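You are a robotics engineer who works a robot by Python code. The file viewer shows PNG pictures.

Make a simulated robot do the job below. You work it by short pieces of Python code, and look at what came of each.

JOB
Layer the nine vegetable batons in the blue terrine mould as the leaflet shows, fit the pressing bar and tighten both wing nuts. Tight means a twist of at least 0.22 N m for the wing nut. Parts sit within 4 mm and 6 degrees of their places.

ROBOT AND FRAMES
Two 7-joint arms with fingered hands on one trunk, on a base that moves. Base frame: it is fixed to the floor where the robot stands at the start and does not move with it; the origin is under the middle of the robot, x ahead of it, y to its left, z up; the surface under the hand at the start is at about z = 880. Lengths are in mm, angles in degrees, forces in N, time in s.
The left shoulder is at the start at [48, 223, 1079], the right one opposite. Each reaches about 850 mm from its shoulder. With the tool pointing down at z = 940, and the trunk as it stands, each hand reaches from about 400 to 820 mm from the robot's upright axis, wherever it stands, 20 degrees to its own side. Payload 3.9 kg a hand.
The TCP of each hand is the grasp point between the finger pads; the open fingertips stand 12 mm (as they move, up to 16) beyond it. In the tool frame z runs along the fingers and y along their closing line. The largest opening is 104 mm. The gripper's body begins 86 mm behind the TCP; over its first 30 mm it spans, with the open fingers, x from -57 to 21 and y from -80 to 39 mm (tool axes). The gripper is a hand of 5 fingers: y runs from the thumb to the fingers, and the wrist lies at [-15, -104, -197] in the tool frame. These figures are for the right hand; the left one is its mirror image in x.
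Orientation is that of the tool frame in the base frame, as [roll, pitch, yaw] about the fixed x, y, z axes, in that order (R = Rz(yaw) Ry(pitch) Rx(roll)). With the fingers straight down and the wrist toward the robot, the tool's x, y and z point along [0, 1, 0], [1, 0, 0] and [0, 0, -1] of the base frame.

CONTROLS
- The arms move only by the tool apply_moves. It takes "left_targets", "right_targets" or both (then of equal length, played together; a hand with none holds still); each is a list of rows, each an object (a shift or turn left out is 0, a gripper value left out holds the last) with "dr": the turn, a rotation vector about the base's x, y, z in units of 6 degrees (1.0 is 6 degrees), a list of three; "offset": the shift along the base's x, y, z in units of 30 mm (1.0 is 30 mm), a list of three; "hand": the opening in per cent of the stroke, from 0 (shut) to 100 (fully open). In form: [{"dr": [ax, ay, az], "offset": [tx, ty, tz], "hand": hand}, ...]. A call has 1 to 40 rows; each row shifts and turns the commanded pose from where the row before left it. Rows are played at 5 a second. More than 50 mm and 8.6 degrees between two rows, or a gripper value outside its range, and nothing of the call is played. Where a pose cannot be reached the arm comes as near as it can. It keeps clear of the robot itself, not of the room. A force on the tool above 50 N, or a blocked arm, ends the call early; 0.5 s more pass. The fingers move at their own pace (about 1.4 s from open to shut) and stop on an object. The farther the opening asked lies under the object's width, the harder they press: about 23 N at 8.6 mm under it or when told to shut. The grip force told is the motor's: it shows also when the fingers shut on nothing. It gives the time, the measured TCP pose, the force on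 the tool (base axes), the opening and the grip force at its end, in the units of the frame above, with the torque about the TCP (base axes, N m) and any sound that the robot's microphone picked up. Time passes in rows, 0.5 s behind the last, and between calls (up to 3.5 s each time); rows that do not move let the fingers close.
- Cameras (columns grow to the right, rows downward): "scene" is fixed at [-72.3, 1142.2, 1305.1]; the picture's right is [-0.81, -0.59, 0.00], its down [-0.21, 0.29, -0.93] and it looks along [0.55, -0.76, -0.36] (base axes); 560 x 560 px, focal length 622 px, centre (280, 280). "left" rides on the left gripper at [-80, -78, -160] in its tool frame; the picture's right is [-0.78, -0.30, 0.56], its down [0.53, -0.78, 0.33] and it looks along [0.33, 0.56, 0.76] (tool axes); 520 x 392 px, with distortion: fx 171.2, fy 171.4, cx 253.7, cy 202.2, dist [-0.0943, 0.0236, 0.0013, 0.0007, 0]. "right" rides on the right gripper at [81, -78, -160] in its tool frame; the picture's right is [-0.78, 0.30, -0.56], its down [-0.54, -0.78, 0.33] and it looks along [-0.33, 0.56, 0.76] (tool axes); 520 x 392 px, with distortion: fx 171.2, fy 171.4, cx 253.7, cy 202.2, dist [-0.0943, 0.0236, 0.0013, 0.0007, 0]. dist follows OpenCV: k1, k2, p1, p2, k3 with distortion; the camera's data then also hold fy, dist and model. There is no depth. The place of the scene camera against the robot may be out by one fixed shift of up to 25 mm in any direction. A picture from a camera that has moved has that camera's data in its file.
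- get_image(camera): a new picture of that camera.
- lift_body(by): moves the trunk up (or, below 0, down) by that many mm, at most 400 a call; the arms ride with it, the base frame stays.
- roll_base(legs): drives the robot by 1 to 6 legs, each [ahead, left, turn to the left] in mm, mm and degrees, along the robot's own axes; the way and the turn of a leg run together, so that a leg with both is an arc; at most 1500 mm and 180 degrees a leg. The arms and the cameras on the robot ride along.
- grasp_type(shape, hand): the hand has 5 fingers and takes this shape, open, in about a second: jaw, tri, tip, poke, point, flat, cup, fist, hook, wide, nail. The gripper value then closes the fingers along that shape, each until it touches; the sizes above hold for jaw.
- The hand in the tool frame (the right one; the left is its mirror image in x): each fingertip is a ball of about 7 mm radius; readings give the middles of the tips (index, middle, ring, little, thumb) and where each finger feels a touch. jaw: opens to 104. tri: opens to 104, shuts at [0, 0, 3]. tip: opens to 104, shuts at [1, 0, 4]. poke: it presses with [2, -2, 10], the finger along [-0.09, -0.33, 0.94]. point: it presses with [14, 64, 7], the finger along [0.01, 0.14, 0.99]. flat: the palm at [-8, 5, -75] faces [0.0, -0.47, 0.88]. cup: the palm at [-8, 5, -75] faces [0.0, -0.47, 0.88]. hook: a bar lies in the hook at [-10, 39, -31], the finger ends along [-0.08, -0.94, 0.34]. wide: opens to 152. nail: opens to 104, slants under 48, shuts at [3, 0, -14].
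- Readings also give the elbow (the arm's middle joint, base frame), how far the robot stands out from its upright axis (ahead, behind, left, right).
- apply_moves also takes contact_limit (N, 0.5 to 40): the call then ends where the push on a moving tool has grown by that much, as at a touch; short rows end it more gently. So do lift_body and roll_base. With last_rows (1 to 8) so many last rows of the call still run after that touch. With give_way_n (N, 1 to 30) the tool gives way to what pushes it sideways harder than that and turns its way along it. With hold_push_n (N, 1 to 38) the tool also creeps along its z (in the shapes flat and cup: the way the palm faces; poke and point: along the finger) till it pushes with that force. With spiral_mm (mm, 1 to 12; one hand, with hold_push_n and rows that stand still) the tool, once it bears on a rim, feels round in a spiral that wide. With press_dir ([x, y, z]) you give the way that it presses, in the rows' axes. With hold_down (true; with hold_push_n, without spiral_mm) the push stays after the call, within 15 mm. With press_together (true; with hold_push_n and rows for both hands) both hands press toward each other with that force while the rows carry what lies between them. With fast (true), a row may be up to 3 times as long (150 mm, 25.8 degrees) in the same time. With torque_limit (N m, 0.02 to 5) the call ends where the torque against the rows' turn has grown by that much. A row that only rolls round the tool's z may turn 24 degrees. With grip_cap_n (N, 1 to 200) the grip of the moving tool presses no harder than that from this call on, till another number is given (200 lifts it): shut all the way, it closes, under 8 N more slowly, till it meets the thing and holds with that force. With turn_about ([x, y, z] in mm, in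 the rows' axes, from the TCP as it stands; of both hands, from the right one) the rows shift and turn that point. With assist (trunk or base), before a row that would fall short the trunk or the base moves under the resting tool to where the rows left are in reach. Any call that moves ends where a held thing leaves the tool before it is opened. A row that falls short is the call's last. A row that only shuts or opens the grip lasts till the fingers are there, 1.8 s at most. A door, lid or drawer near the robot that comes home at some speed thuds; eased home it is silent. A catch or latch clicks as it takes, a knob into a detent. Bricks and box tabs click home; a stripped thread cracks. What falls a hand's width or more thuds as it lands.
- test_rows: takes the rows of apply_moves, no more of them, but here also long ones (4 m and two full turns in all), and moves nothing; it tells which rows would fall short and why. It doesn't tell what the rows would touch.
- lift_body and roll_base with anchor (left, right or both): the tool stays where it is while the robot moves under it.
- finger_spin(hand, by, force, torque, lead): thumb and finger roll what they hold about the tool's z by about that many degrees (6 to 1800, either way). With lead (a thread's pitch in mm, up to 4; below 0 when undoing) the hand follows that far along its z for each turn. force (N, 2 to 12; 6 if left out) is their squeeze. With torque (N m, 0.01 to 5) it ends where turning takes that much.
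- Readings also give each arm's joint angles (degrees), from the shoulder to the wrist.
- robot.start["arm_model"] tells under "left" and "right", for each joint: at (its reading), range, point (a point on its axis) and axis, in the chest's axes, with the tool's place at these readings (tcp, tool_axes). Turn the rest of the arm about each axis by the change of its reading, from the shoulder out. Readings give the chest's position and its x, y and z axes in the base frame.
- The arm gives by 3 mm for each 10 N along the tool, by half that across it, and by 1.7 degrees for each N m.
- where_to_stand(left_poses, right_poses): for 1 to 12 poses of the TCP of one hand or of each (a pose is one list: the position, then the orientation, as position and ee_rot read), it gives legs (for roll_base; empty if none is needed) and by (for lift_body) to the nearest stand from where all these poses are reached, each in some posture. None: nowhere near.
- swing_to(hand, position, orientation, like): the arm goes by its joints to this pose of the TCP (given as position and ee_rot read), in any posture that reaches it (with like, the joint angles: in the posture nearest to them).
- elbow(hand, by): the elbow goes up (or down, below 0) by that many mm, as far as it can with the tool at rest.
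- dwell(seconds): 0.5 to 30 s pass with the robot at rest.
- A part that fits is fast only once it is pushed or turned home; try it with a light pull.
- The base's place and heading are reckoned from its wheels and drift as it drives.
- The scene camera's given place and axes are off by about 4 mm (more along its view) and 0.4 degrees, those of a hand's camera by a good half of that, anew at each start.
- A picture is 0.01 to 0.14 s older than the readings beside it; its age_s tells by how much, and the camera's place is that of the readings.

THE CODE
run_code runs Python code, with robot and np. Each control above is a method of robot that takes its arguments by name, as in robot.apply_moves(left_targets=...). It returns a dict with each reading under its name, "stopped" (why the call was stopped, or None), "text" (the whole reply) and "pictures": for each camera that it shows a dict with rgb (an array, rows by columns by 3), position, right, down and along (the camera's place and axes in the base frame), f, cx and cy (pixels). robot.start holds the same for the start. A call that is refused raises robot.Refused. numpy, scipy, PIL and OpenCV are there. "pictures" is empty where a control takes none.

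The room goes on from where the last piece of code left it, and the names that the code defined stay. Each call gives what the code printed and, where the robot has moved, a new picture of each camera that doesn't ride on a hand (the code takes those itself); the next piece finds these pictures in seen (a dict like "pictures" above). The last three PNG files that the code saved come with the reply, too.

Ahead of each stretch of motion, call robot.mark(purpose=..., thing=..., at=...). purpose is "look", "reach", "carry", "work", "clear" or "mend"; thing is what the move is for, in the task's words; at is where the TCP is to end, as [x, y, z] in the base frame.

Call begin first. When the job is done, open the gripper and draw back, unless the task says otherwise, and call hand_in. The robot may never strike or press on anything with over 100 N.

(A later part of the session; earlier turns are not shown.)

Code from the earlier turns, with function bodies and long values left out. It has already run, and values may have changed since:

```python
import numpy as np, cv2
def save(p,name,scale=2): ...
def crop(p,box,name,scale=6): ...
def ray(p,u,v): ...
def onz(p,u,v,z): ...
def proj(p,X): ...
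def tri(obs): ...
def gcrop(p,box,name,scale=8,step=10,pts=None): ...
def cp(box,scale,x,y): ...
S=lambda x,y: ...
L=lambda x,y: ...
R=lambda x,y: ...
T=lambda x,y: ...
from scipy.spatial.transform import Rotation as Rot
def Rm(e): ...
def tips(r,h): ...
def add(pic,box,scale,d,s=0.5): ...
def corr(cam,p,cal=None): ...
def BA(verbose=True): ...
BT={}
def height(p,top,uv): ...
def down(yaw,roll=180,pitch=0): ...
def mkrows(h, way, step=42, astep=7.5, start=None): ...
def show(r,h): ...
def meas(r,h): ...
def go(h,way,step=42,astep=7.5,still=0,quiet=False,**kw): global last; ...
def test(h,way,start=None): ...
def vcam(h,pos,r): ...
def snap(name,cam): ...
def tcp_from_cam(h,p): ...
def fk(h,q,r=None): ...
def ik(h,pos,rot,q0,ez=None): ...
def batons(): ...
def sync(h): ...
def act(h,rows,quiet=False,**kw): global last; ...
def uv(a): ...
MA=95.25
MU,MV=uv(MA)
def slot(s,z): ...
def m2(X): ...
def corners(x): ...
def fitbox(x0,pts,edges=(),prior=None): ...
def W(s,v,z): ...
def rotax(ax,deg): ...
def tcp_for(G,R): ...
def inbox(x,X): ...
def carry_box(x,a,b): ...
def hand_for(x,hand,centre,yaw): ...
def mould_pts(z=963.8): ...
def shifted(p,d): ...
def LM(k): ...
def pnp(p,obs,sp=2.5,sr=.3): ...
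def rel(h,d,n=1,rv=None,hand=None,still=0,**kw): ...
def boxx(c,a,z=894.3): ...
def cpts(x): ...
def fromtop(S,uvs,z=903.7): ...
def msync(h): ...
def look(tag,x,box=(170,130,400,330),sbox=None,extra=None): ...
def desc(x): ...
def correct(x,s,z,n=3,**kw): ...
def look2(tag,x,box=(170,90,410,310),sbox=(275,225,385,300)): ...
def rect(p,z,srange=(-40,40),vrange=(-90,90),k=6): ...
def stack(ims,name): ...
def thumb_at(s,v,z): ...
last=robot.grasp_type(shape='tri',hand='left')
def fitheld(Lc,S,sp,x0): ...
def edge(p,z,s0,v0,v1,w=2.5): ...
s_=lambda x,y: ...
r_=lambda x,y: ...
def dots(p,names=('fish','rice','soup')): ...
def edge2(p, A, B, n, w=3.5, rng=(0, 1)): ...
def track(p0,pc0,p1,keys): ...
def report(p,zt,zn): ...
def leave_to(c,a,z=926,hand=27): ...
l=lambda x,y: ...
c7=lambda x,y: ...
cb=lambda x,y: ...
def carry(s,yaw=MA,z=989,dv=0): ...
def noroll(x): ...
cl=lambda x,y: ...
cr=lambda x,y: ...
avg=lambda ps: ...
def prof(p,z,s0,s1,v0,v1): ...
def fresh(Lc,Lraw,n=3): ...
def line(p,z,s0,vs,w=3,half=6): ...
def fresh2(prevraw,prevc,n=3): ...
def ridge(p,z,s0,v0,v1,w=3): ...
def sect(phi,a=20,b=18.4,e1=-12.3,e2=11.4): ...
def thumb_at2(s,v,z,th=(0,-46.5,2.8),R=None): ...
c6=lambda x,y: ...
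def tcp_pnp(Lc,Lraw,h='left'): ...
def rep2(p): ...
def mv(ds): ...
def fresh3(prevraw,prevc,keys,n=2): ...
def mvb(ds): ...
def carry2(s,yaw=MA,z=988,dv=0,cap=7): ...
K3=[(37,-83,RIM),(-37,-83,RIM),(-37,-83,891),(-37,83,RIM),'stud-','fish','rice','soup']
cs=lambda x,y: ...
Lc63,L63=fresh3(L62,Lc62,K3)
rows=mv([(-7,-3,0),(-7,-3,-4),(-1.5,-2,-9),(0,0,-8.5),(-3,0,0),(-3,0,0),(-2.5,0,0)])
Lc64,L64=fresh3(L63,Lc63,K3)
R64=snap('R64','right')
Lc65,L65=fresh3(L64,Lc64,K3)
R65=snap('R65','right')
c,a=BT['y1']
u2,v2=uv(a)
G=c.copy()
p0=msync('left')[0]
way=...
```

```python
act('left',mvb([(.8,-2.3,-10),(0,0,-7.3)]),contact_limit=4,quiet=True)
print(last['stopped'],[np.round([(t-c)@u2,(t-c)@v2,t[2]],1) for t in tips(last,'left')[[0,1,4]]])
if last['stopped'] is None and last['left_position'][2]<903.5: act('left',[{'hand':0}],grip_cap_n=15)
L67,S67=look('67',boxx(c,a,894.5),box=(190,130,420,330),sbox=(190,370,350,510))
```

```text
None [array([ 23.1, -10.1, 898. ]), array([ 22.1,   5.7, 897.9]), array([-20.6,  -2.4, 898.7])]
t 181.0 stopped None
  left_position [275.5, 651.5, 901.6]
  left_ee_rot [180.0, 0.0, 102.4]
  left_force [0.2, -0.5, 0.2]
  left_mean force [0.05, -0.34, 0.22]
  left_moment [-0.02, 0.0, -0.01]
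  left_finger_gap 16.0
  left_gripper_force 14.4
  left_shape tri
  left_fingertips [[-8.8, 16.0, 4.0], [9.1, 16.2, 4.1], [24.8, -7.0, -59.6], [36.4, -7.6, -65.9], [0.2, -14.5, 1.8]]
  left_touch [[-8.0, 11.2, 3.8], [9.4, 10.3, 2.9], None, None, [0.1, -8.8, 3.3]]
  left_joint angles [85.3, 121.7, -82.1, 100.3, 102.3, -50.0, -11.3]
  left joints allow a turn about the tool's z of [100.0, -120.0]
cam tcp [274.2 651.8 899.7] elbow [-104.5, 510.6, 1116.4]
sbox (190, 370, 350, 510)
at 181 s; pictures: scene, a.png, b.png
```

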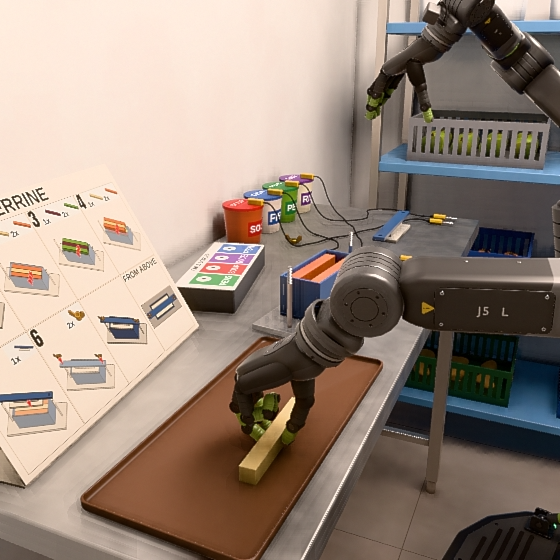

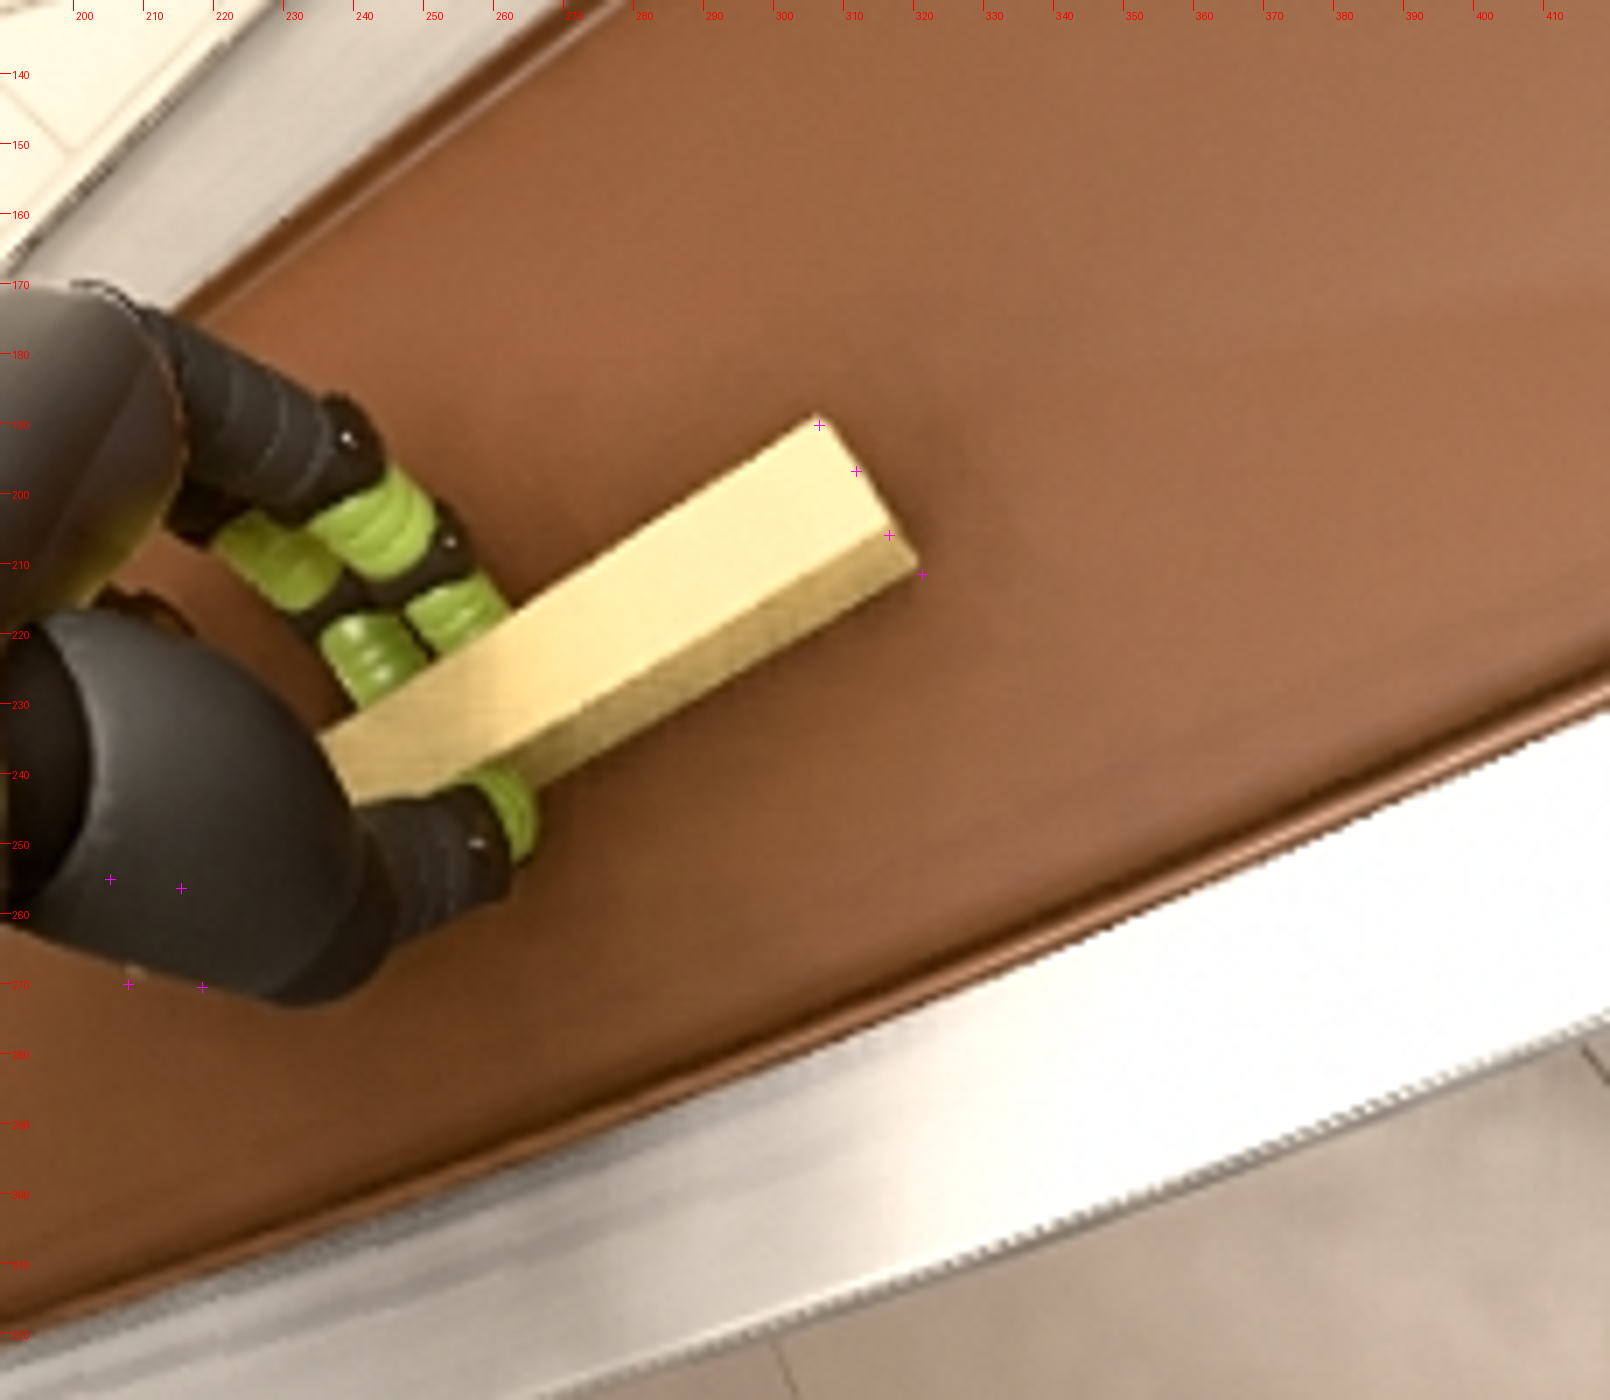

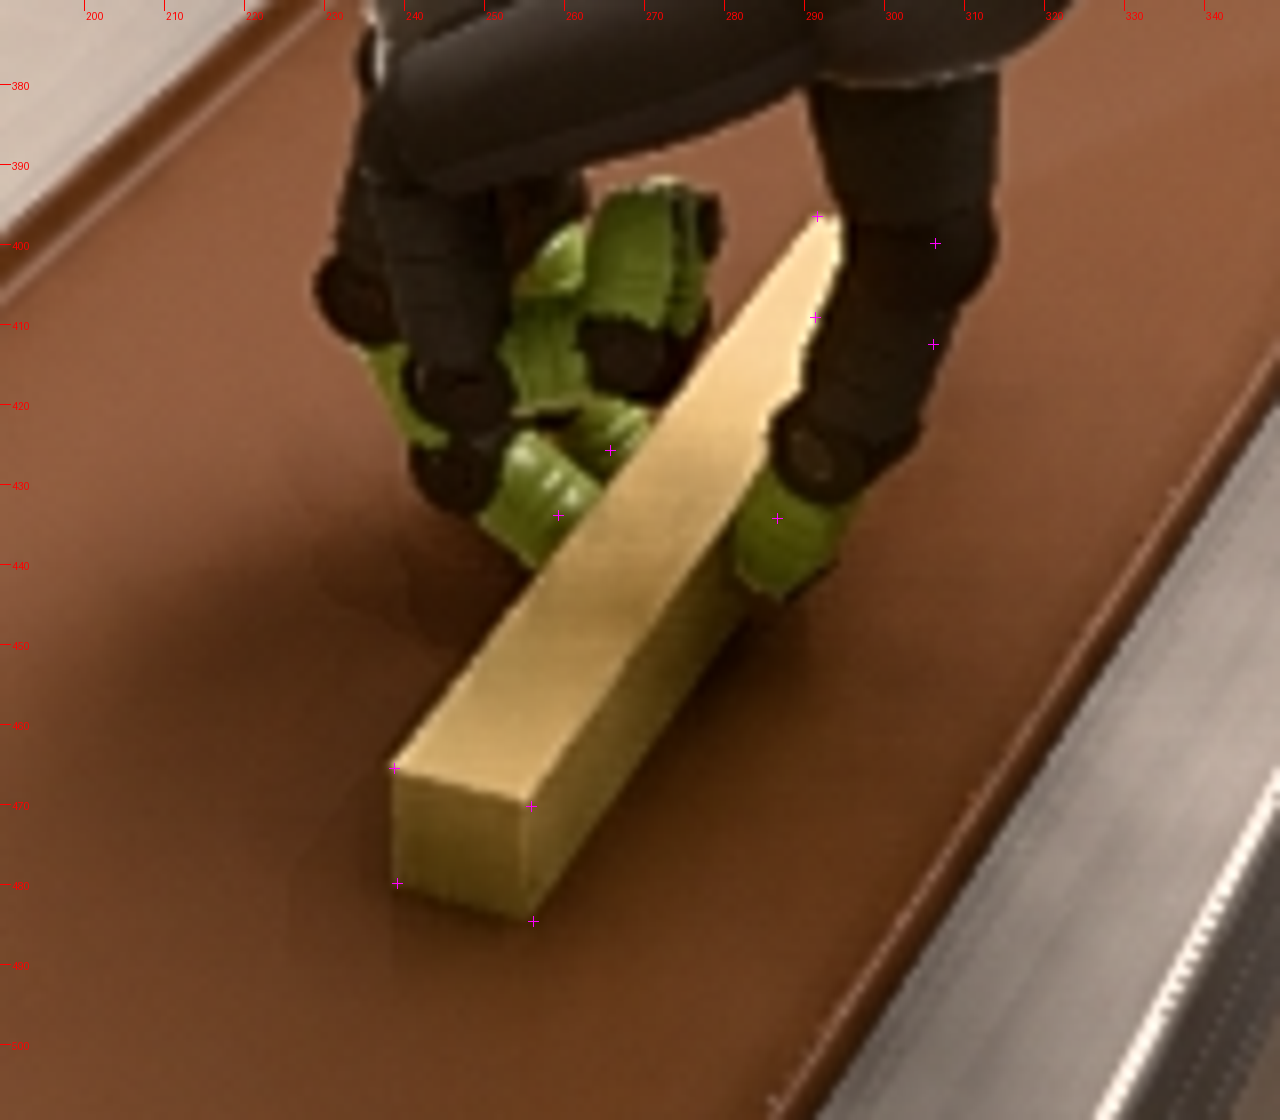

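```python
robot.mark(purpose='carry',thing='yellow baton',at=W(0,0,971).tolist())
carry(0,MA,987,-1.5)
XP=np.r_[W(0,0,979.5),0,0,np.radians(MA-90)]
L68,S68=look2('68',XP,box=(170,90,410,320),sbox=(270,215,390,300)); print(last['left_elbow'])
```

```text
t 186.1 stopped None
  left_position [447.3, 275.3, 987.4]
  left_ee_rot [-180.0, 0.0, 95.7]
  left_force [0.6, 0.3, -0.4]
  left_mean force [0.05, 0.05, -0.59]
  left_moment [0.04, -0.01, 0.01]
  left_finger_gap 16.7
  left_gripper_force 14.9
  left_shape tri
  left_fingertips [[-9.0, 14.9, 3.7], [8.8, 14.8, 3.5], [25.8, -6.2, -65.7], [36.9, -5.1, -70.5], [-0.2, -13.9, 3.1]]
  left_touch [[-9.1, 11.5, 2.6], [8.9, 11.8, 3.1], None, None, [0.4, -9.4, 3.2]]
  left_joint angles [81.3, 64.0, -48.1, 127.2, 66.8, -98.8, 58.1]
  left joints allow a turn about the tool's z of [210.0, -130.0]
  rows 20 cmd [447.3 276.5 987. ] err [-0.  -1.2  0.4]
[201.8, 510.5, 1053.4]
at 186 s; pictures: scene, a.png, b.png
```

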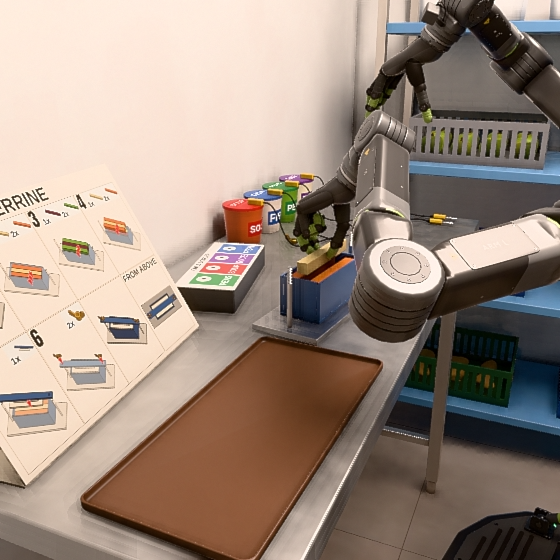

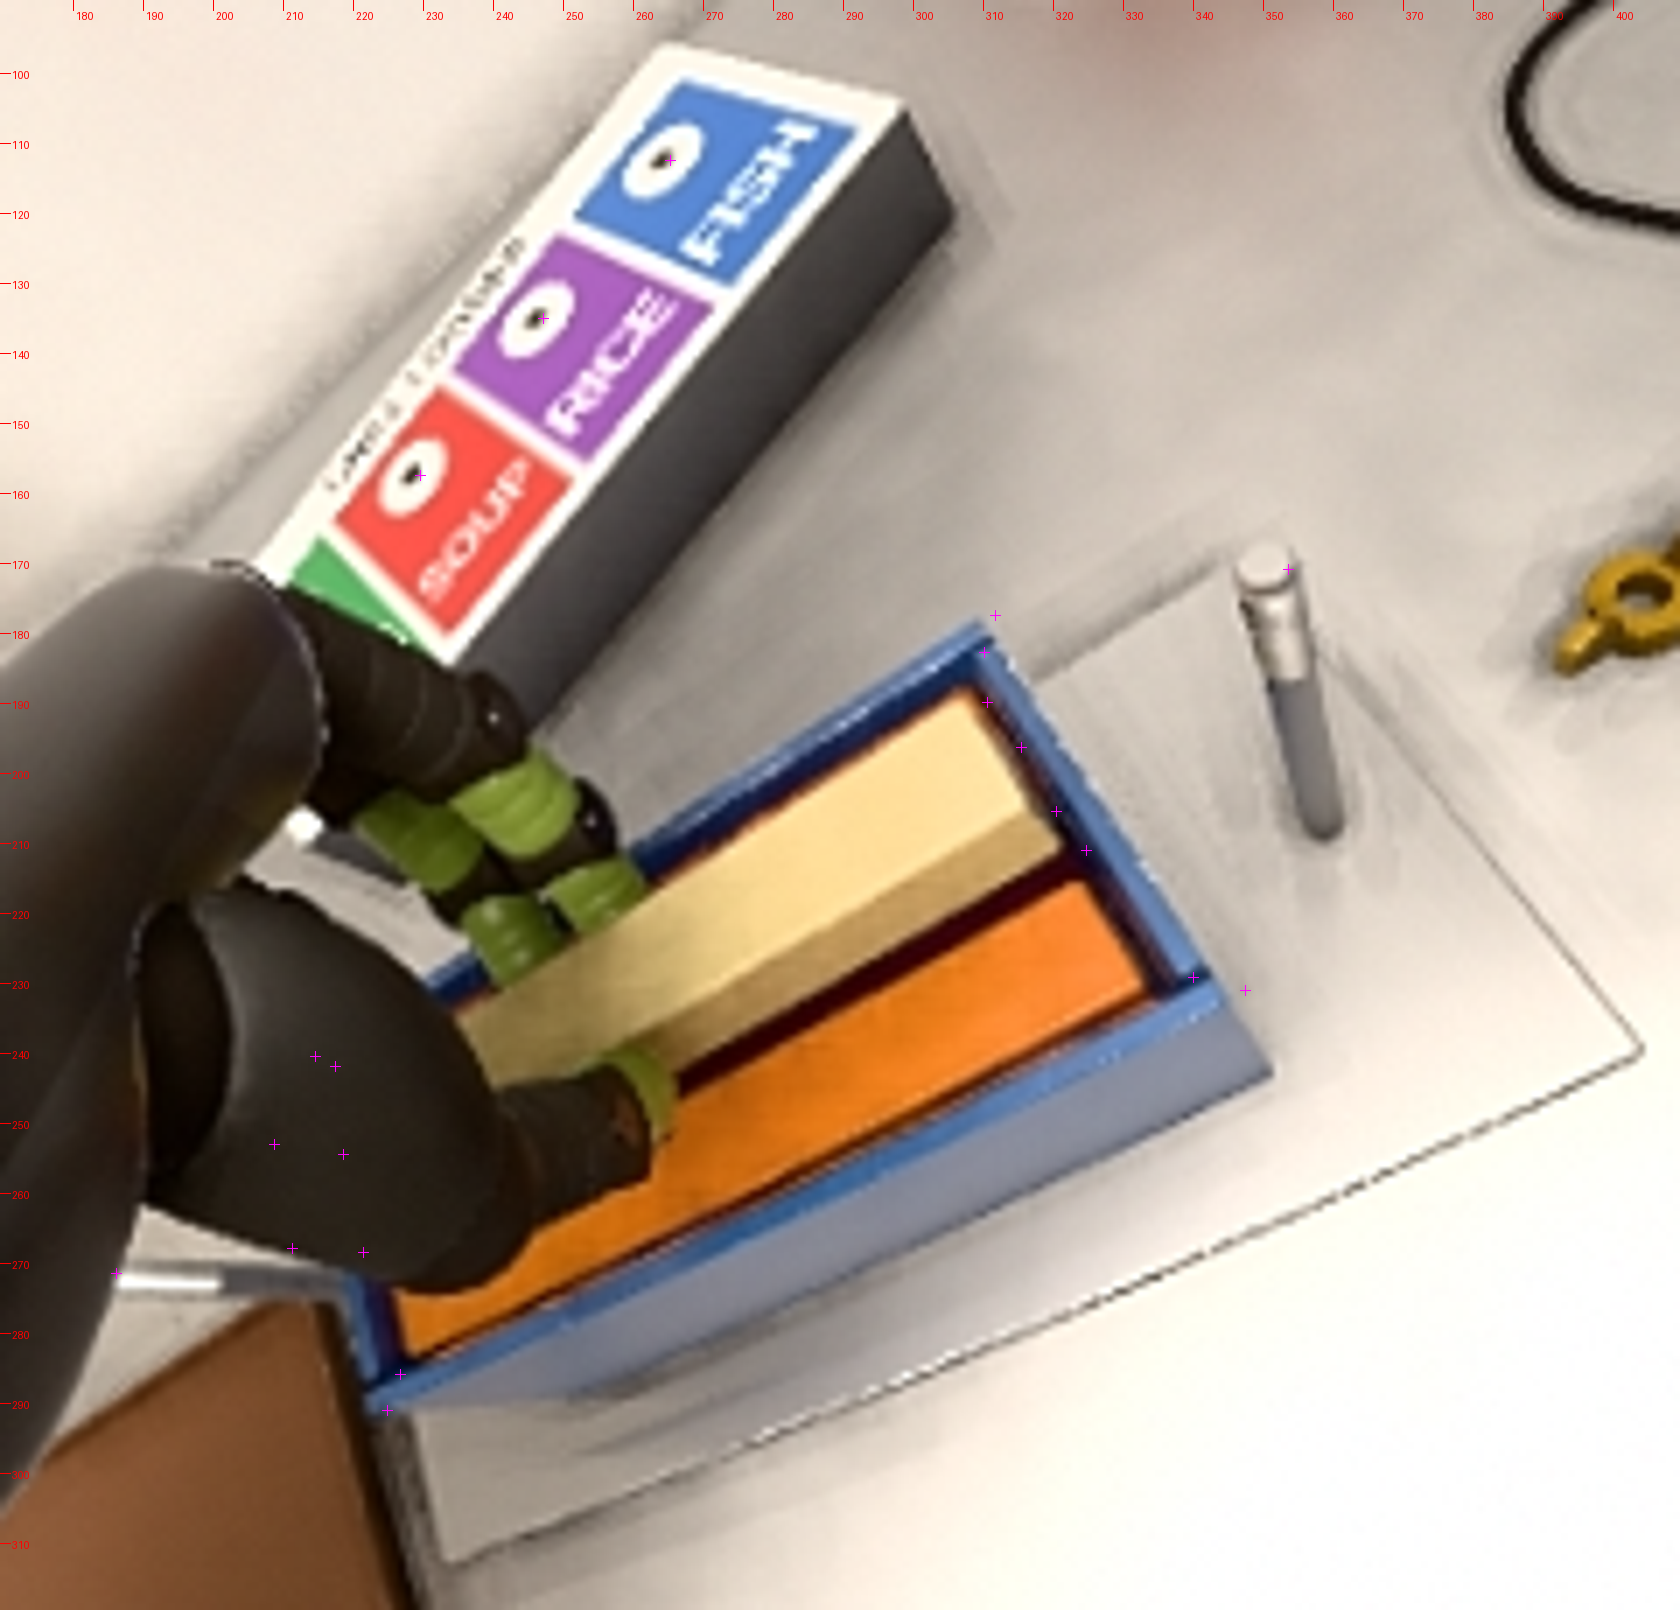

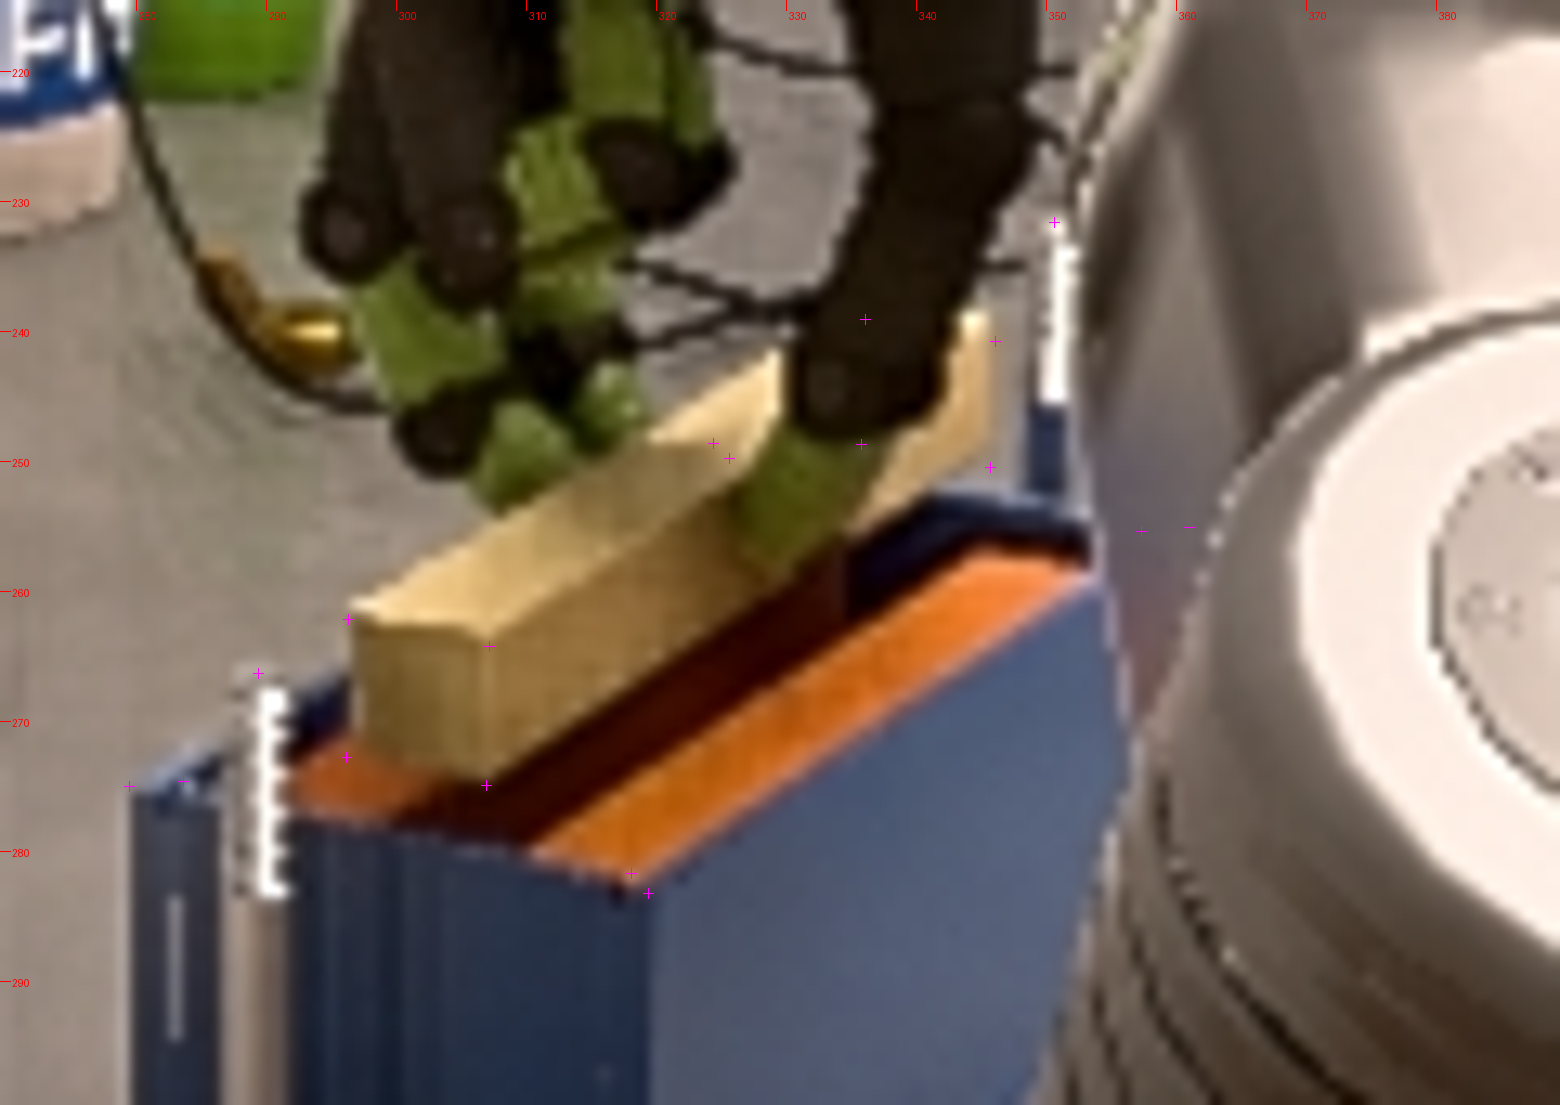

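```python
Lc68=pnp(L68,list(zip(K3,[c7(979,618),c7(1226,1002),c7(1274,1074),c7(368,1414),c7(1265,566),c7(662,160),c7(536,319),c7(412,477)])))
INP=[((1,-1,1),c7(959,692)),((-1,-1,1),c7(1026,804)),((-1,-1,-1),c7(1062,845))]
INE=[((1,1,1),(1,-1,1),c7(650,893)),((1,1,1),(1,-1,1),c7(460,1020)),((-1,1,1),(-1,-1,1),c7(640,1030)),((-1,1,-1),(-1,-1,-1),c7(690,1067))]
cs=lambda x,y: cp((270,215),13,x,y)
XB=fitheld(Lc68,S68,[((1,1,1),cs(350,603)),((-1,1,1),cs(490,628)),((-1,1,-1),cs(488,778)),((1,1,-1),cs(352,752)),((-1,-1,1),cs(990,318)),((-1,-1,-1),cs(988,448))],XP)
desc(XB); print(inbox(XB,meas(last,'left')[0]), m2(meas(last,'left')[0]))
line(Lc68,XB[2]+9.2,10,[-66,-50,-30,-10],w=2);line(Lc68,XB[2]-9.2,-10,[-66,-50,-30,-10],w=2);line(Lc68,957,-12,[-66,-50,-30,-10,5],w=2);line(Lc68,957,-32,[-66,-30,0,30,60],w=1.5);
for z in (955.5,957,958.5): print(z,[round(float(m2(onz(S68,*cs(*q),z))[0]),1) for q in [(970,553),(530,853)]],[round(float(m2(onz(Lc68,*c7(*q),z))[0]),1) for q in [(1079,880),(1146,990),(407,1355)]])
```

```text
pnp [-0.5 -3.  -2.9] [ 0.1 -0.2  0.1] res [-0.1 -0.  -0.1 -0.7  0.1 -0.3 -0.2  0.1  0.4  0.8 -0.   0.2 -0.2  0.
 -0.1 -0.1]
res [-0.1  0.3  0.  -0.2  0.1  0.2 -0.   0.6  0.1  0.3  0.4 -0.5  0.1 -0.2
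  0.   0.2  0.1 -0.1 -0.   0.7 -0.4  0.6]
s,v,z [  0.1  -0.1 981.5] roll,pitch,yaw err [ 2.  -0.4  0.4]
[-0.4 -1.6  5.9] [ -0.2  -1.7 987.4]
  z 990.7 [10.7, 10.45, 10.15, 9.35] s(0) 9.25 yaw 1.34
  z 972.3 [-9.85, -9.85, -10.1, -10.15] s(0) -10.23 yaw 0.35
  z 957 [-10.05, -10.05, -10.05, -10.05, -10.05] s(0) -10.05 yaw 0.0
  z 957 [-30.75, -30.75, -30.9, -30.65, -30.65] s(0) -30.74 yaw -0.05
955.5 [-5.2, -7.7] [-8.9, -28.9, -28.0]
957 [-7.0, -9.6] [-9.5, -29.3, -28.4]
958.5 [-8.9, -11.4] [-10.0, -29.7, -28.8]
at 186 s; pictures: none, as the robot has not moved
```

```python
R68=snap('R68','right'); R68=dict(R68,rgb=avg([R68]+[snap('x','right') for _ in range(3)])['rgb'])
for p in (Lc68,R68): line(p,955.5,32,[-70,-60,-50],w=3,half=4); line(p,955.5,-10,[-66,-50,-35,-20],w=3.5)
line(R65,955.5,-10,[-66,-50,-35,-20],w=3.5)
stack([rect(Lc68,957),rect(R68,955.5),rect(R65,955.5)],'b.png')
```

```text
z 955.5 [30.95, 30.75, 30.75] s(0) 30.22 yaw 0.57
  z 955.5 [-8.75, -8.75, -8.85, -8.7] s(0) -8.75 yaw -0.02
  z 955.5 [31.0, 34.7, 34.75] s(0) 44.73 yaw -10.74
  z 955.5 [-6.75, -6.95, -7.0, -7.15] s(0) -7.31 yaw 0.47
  z 955.5 [-12.05, -11.95, -12.05, -12.55] s(0) -12.59 yaw 0.59
at 186 s; pictures: b.png
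```

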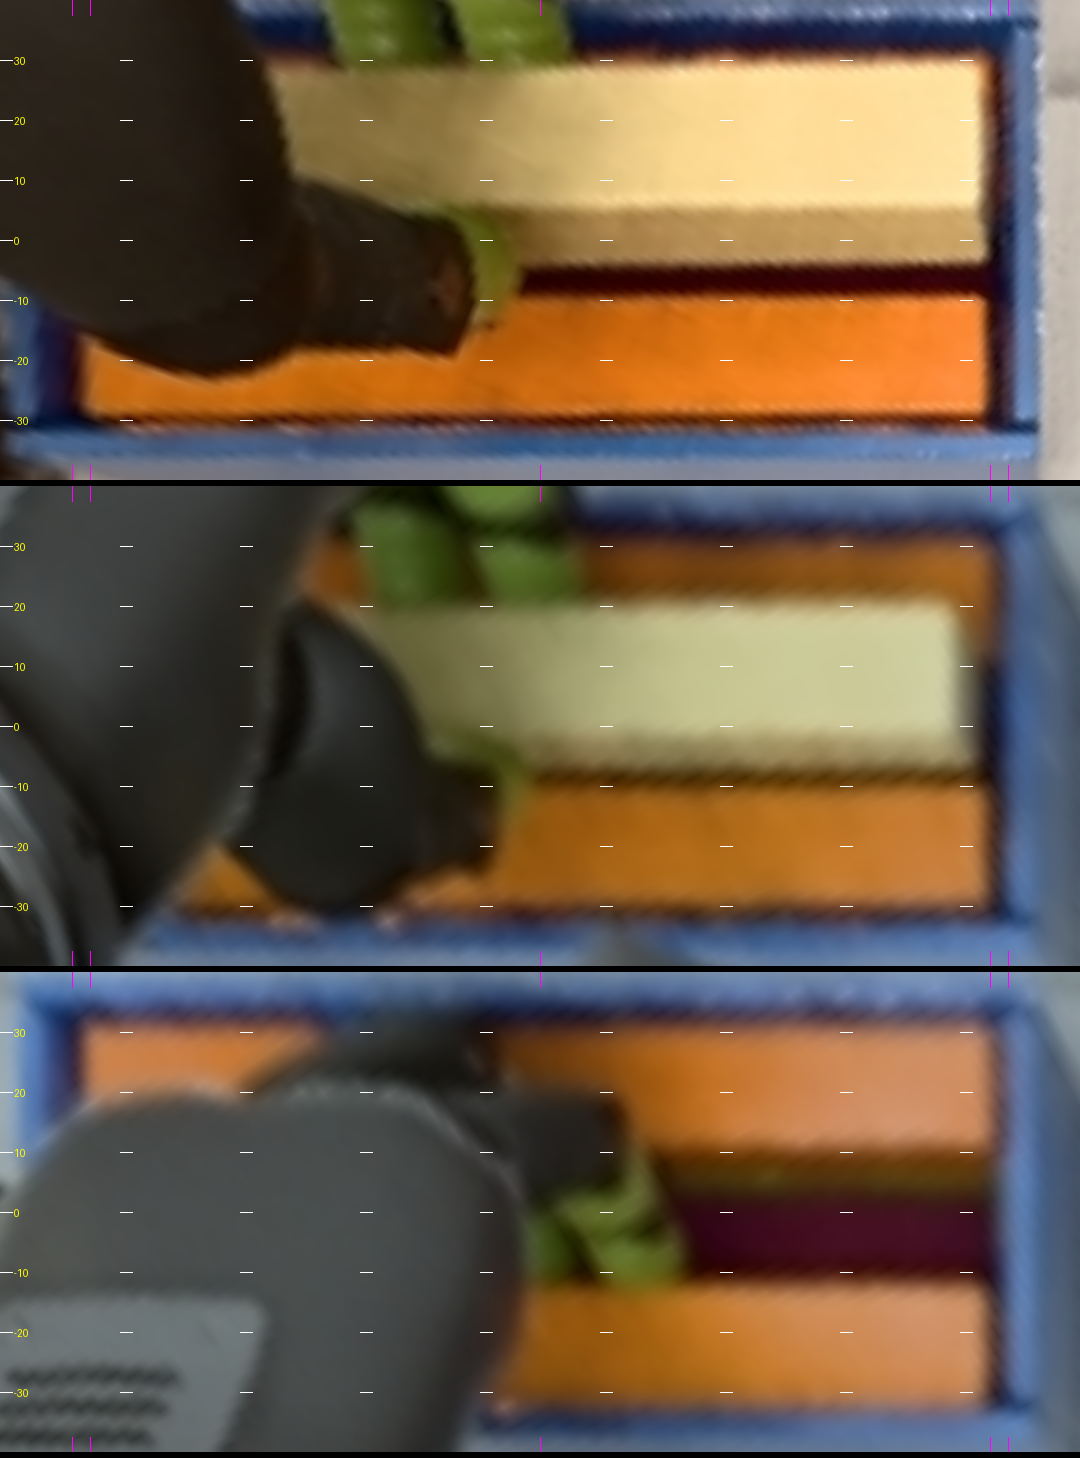

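```python
rows=mv([(2.0,0,-6),(0,0,-5),(0,0,-3),(0,0,-2),(0,0,-1.5)]); rows[0]['dr']=((-7*MV+np.array([0,0,-.5]))/6).tolist()
act('left',rows,contact_limit=2)
print(m2(meas(last,'left')[0]))
L69,S69=look2('69',np.r_[W(2.7,0,964),(Rot.from_rotvec(np.radians(-7)*MV)*Rot.from_euler('z',MA-90,degrees=True)).as_rotvec()],box=(170,120,410,320),sbox=(270,225,370,295))
Lc69,L69=fresh3(L68,Lc68,K3); stack([rect(Lc69,957)],'c.png')
```

```text
t 187.8 stopped stopped in row 5 (left hand): the force on the tool changed by as much as was asked; the commanded pose now lies on the row's line, as far along as the tool got
  left_position [448.2, 277.3, 973.5]
  left_ee_rot [173.0, 0.1, 95.1]
  left_force [-0.4, -0.9, -0.1]
  left_moment [0.0, 0.01, -0.01]
  left_finger_gap 16.0
  left_gripper_force 15.3
  left_shape tri
  left_fingertips [[-8.9, 15.7, 3.0], [8.8, 14.8, 3.5], [25.8, -6.2, -65.7], [36.9, -5.1, -70.5], [-1.6, -14.6, 2.6]]
  left_touch [[-9.2, 10.2, 3.2], [9.1, 9.8, 2.9], None, None, [-1.6, -10.4, 2.8]]
  left_joint angles [76.1, 68.6, -48.2, 133.2, 59.4, -91.3, 60.4]
  left joints allow a turn about the tool's z of [230.0, -110.0]
  stopped in row 5 (left hand) the force on the tool changed by as much as was asked; the commanded pose now lies on the row's line, as far along as the tool got
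[  0.9   0.2 973.5]
pnp [-0.4 -1.9 -3.5] [-0.1 -0.2  0.1] res [-0.2 -0.1  0.6 -0.2 -0.1 -0.1 -0.2  0.5 -0.   0.  -0.1  0.   0.  -0.2]
at 188 s; pictures: scene, a.png, b.png, c.png
```

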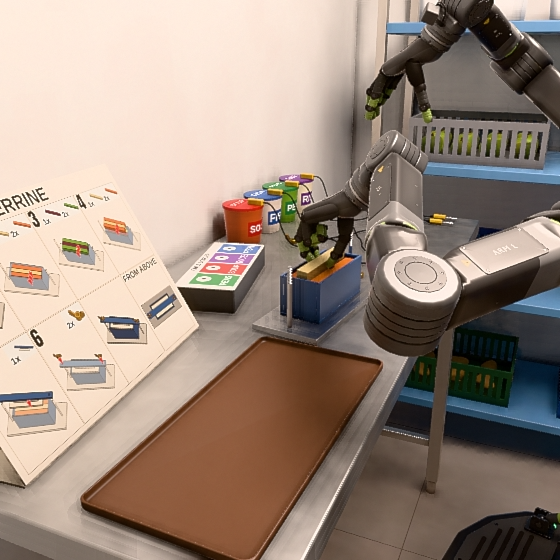

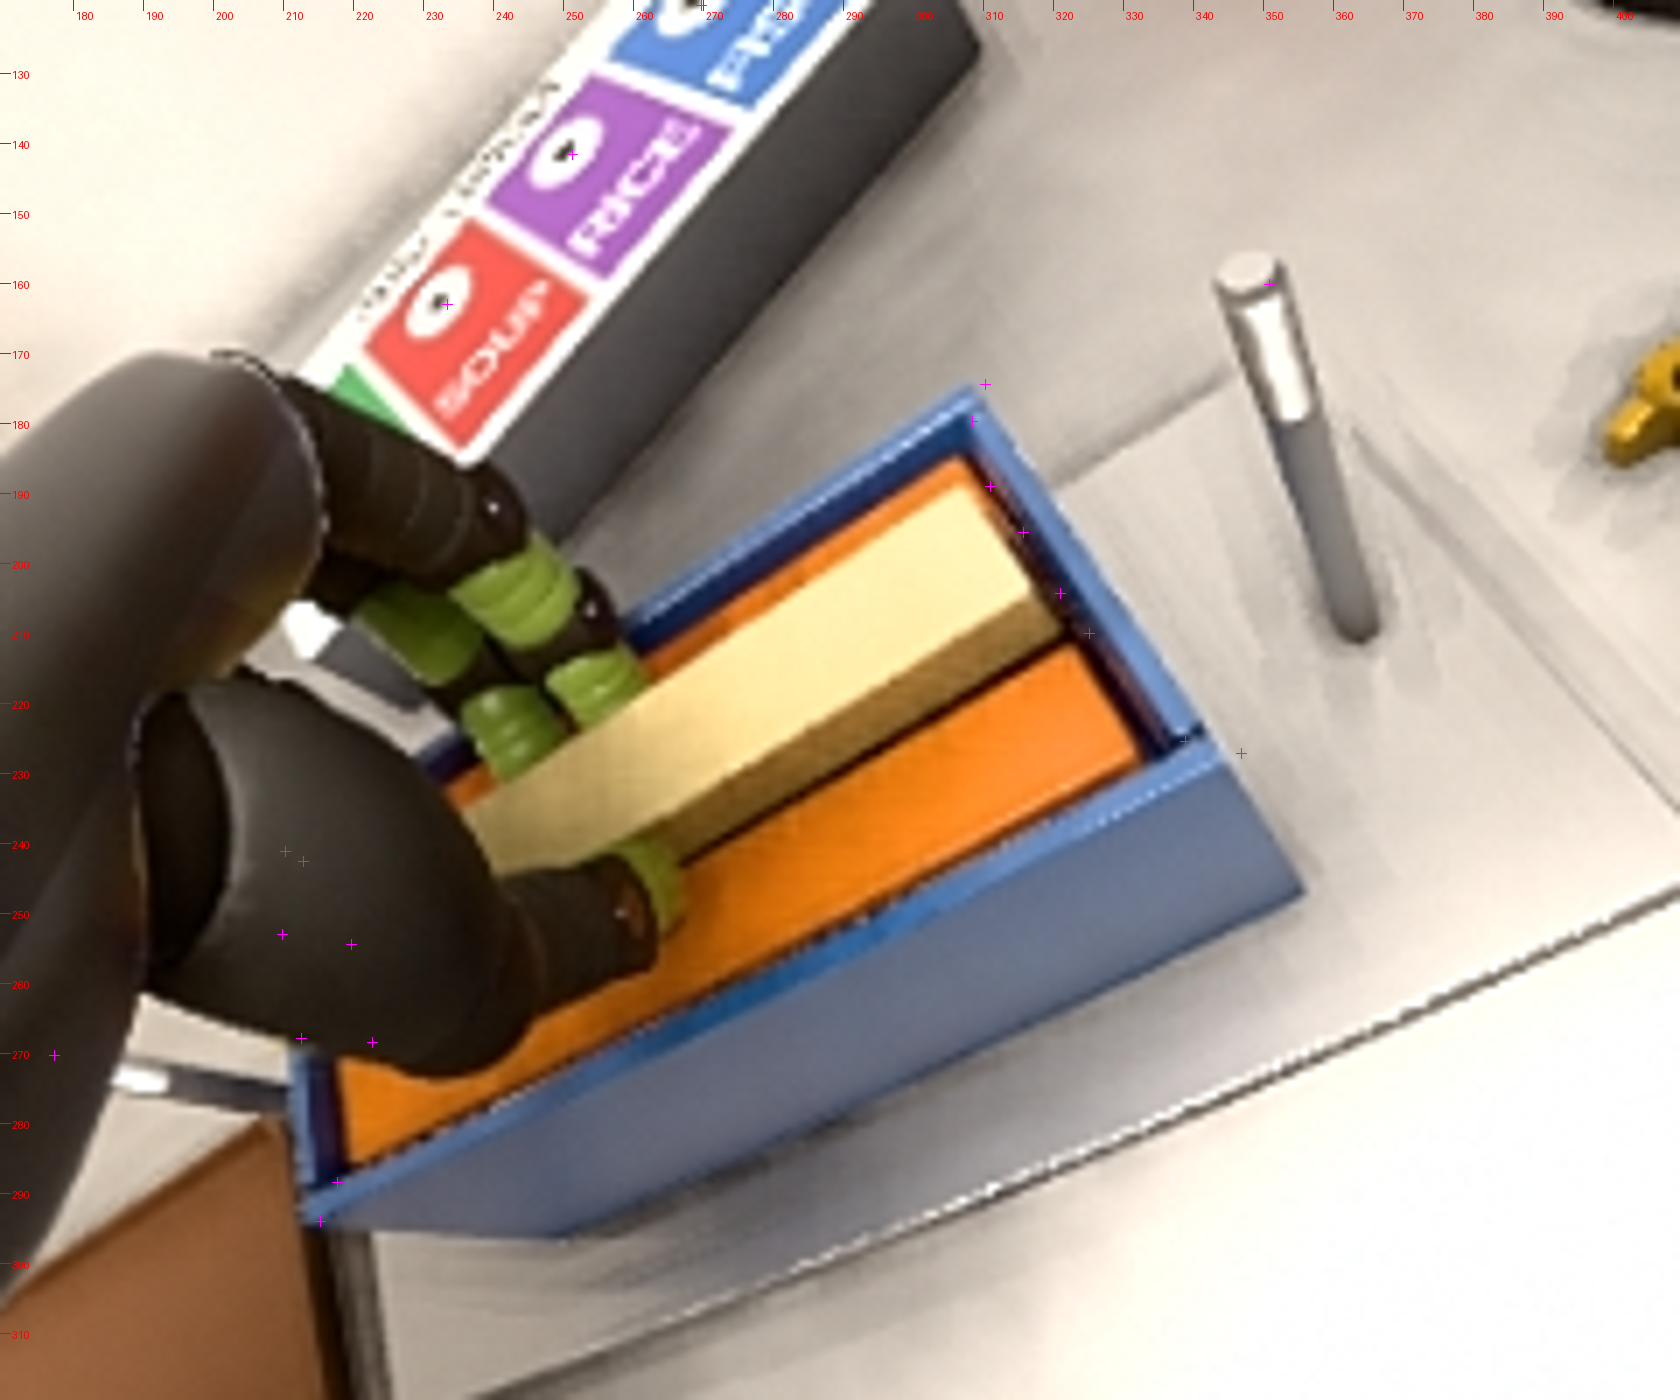

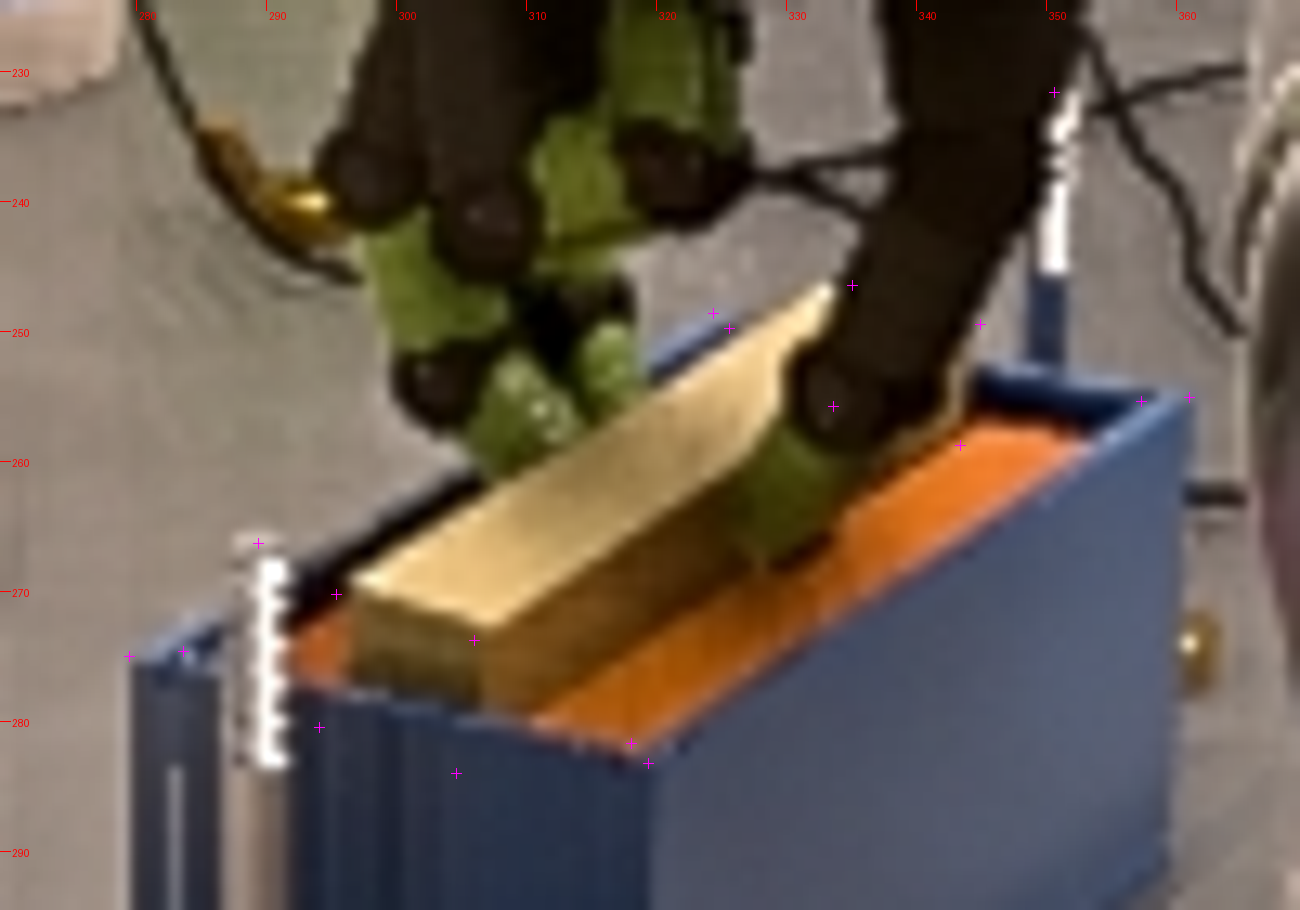

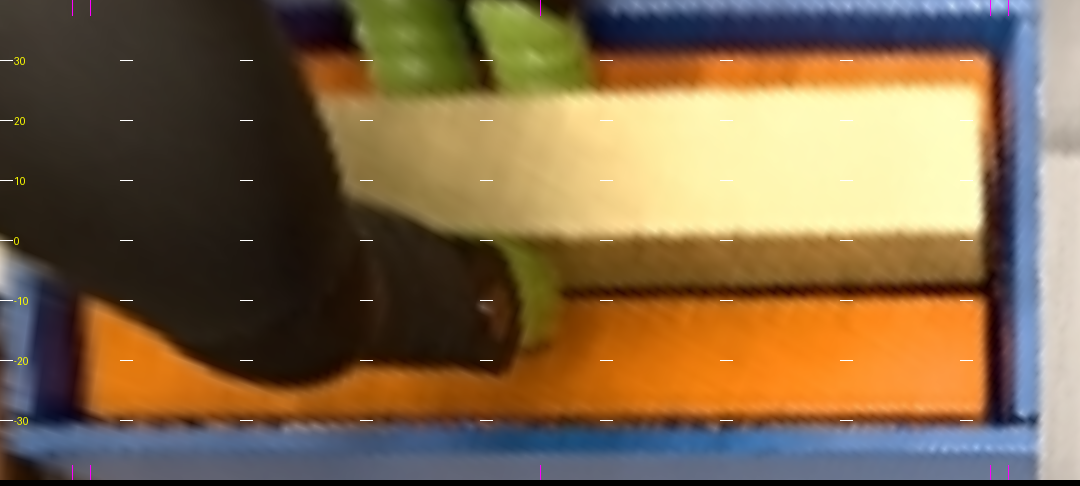

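```python
rows=mv([(-1.6,0,-.5),(-1.6,0,-.5)]); rows[0]['dr']=[0,0,-.6/6]
act('left',rows,contact_limit=3,quiet=True); print(last['stopped'],last['left_force'],last['left_touch'],m2(meas(last,'left')[0]))
Lc70,L70=fresh3(L69,Lc69,K3); S70=snap('S70','scene'); R70=snap('R70','right')
stack([rect(Lc70,957),rect(R70,955.5)],'c.png'); gcrop(S70,(270,225,370,295),'b.png',13,pts=cpts(np.r_[W(0,0,964),(Rot.from_rotvec(np.radians(-5)*MV)*Rot.from_euler('z',MA-90,degrees=True)).as_rotvec()]))
```

```text
stopped in row 2 (left hand): the force on the tool changed by as much as was asked; the commanded pose now lies on the row's line, as far along as the tool got [0.5, -2.3, 0.1] [[-8.6, 9.7, 2.9], [9.4, 9.7, 2.1], None, None, [-1.6, -10.6, 4.1]] [ -1.4   1.3 972.2]
pnp [-0.5 -1.2 -1.6] [-0.1 -0.2  0.2] res [-0.  -0.1 -0.  -0.2 -0.   0.   0.2  0.1  0.1  0.2 -0.2 -0.   0.1 -0.1
 -0.1  0. ]
at 189 s; pictures: scene, c.png, b.png
```

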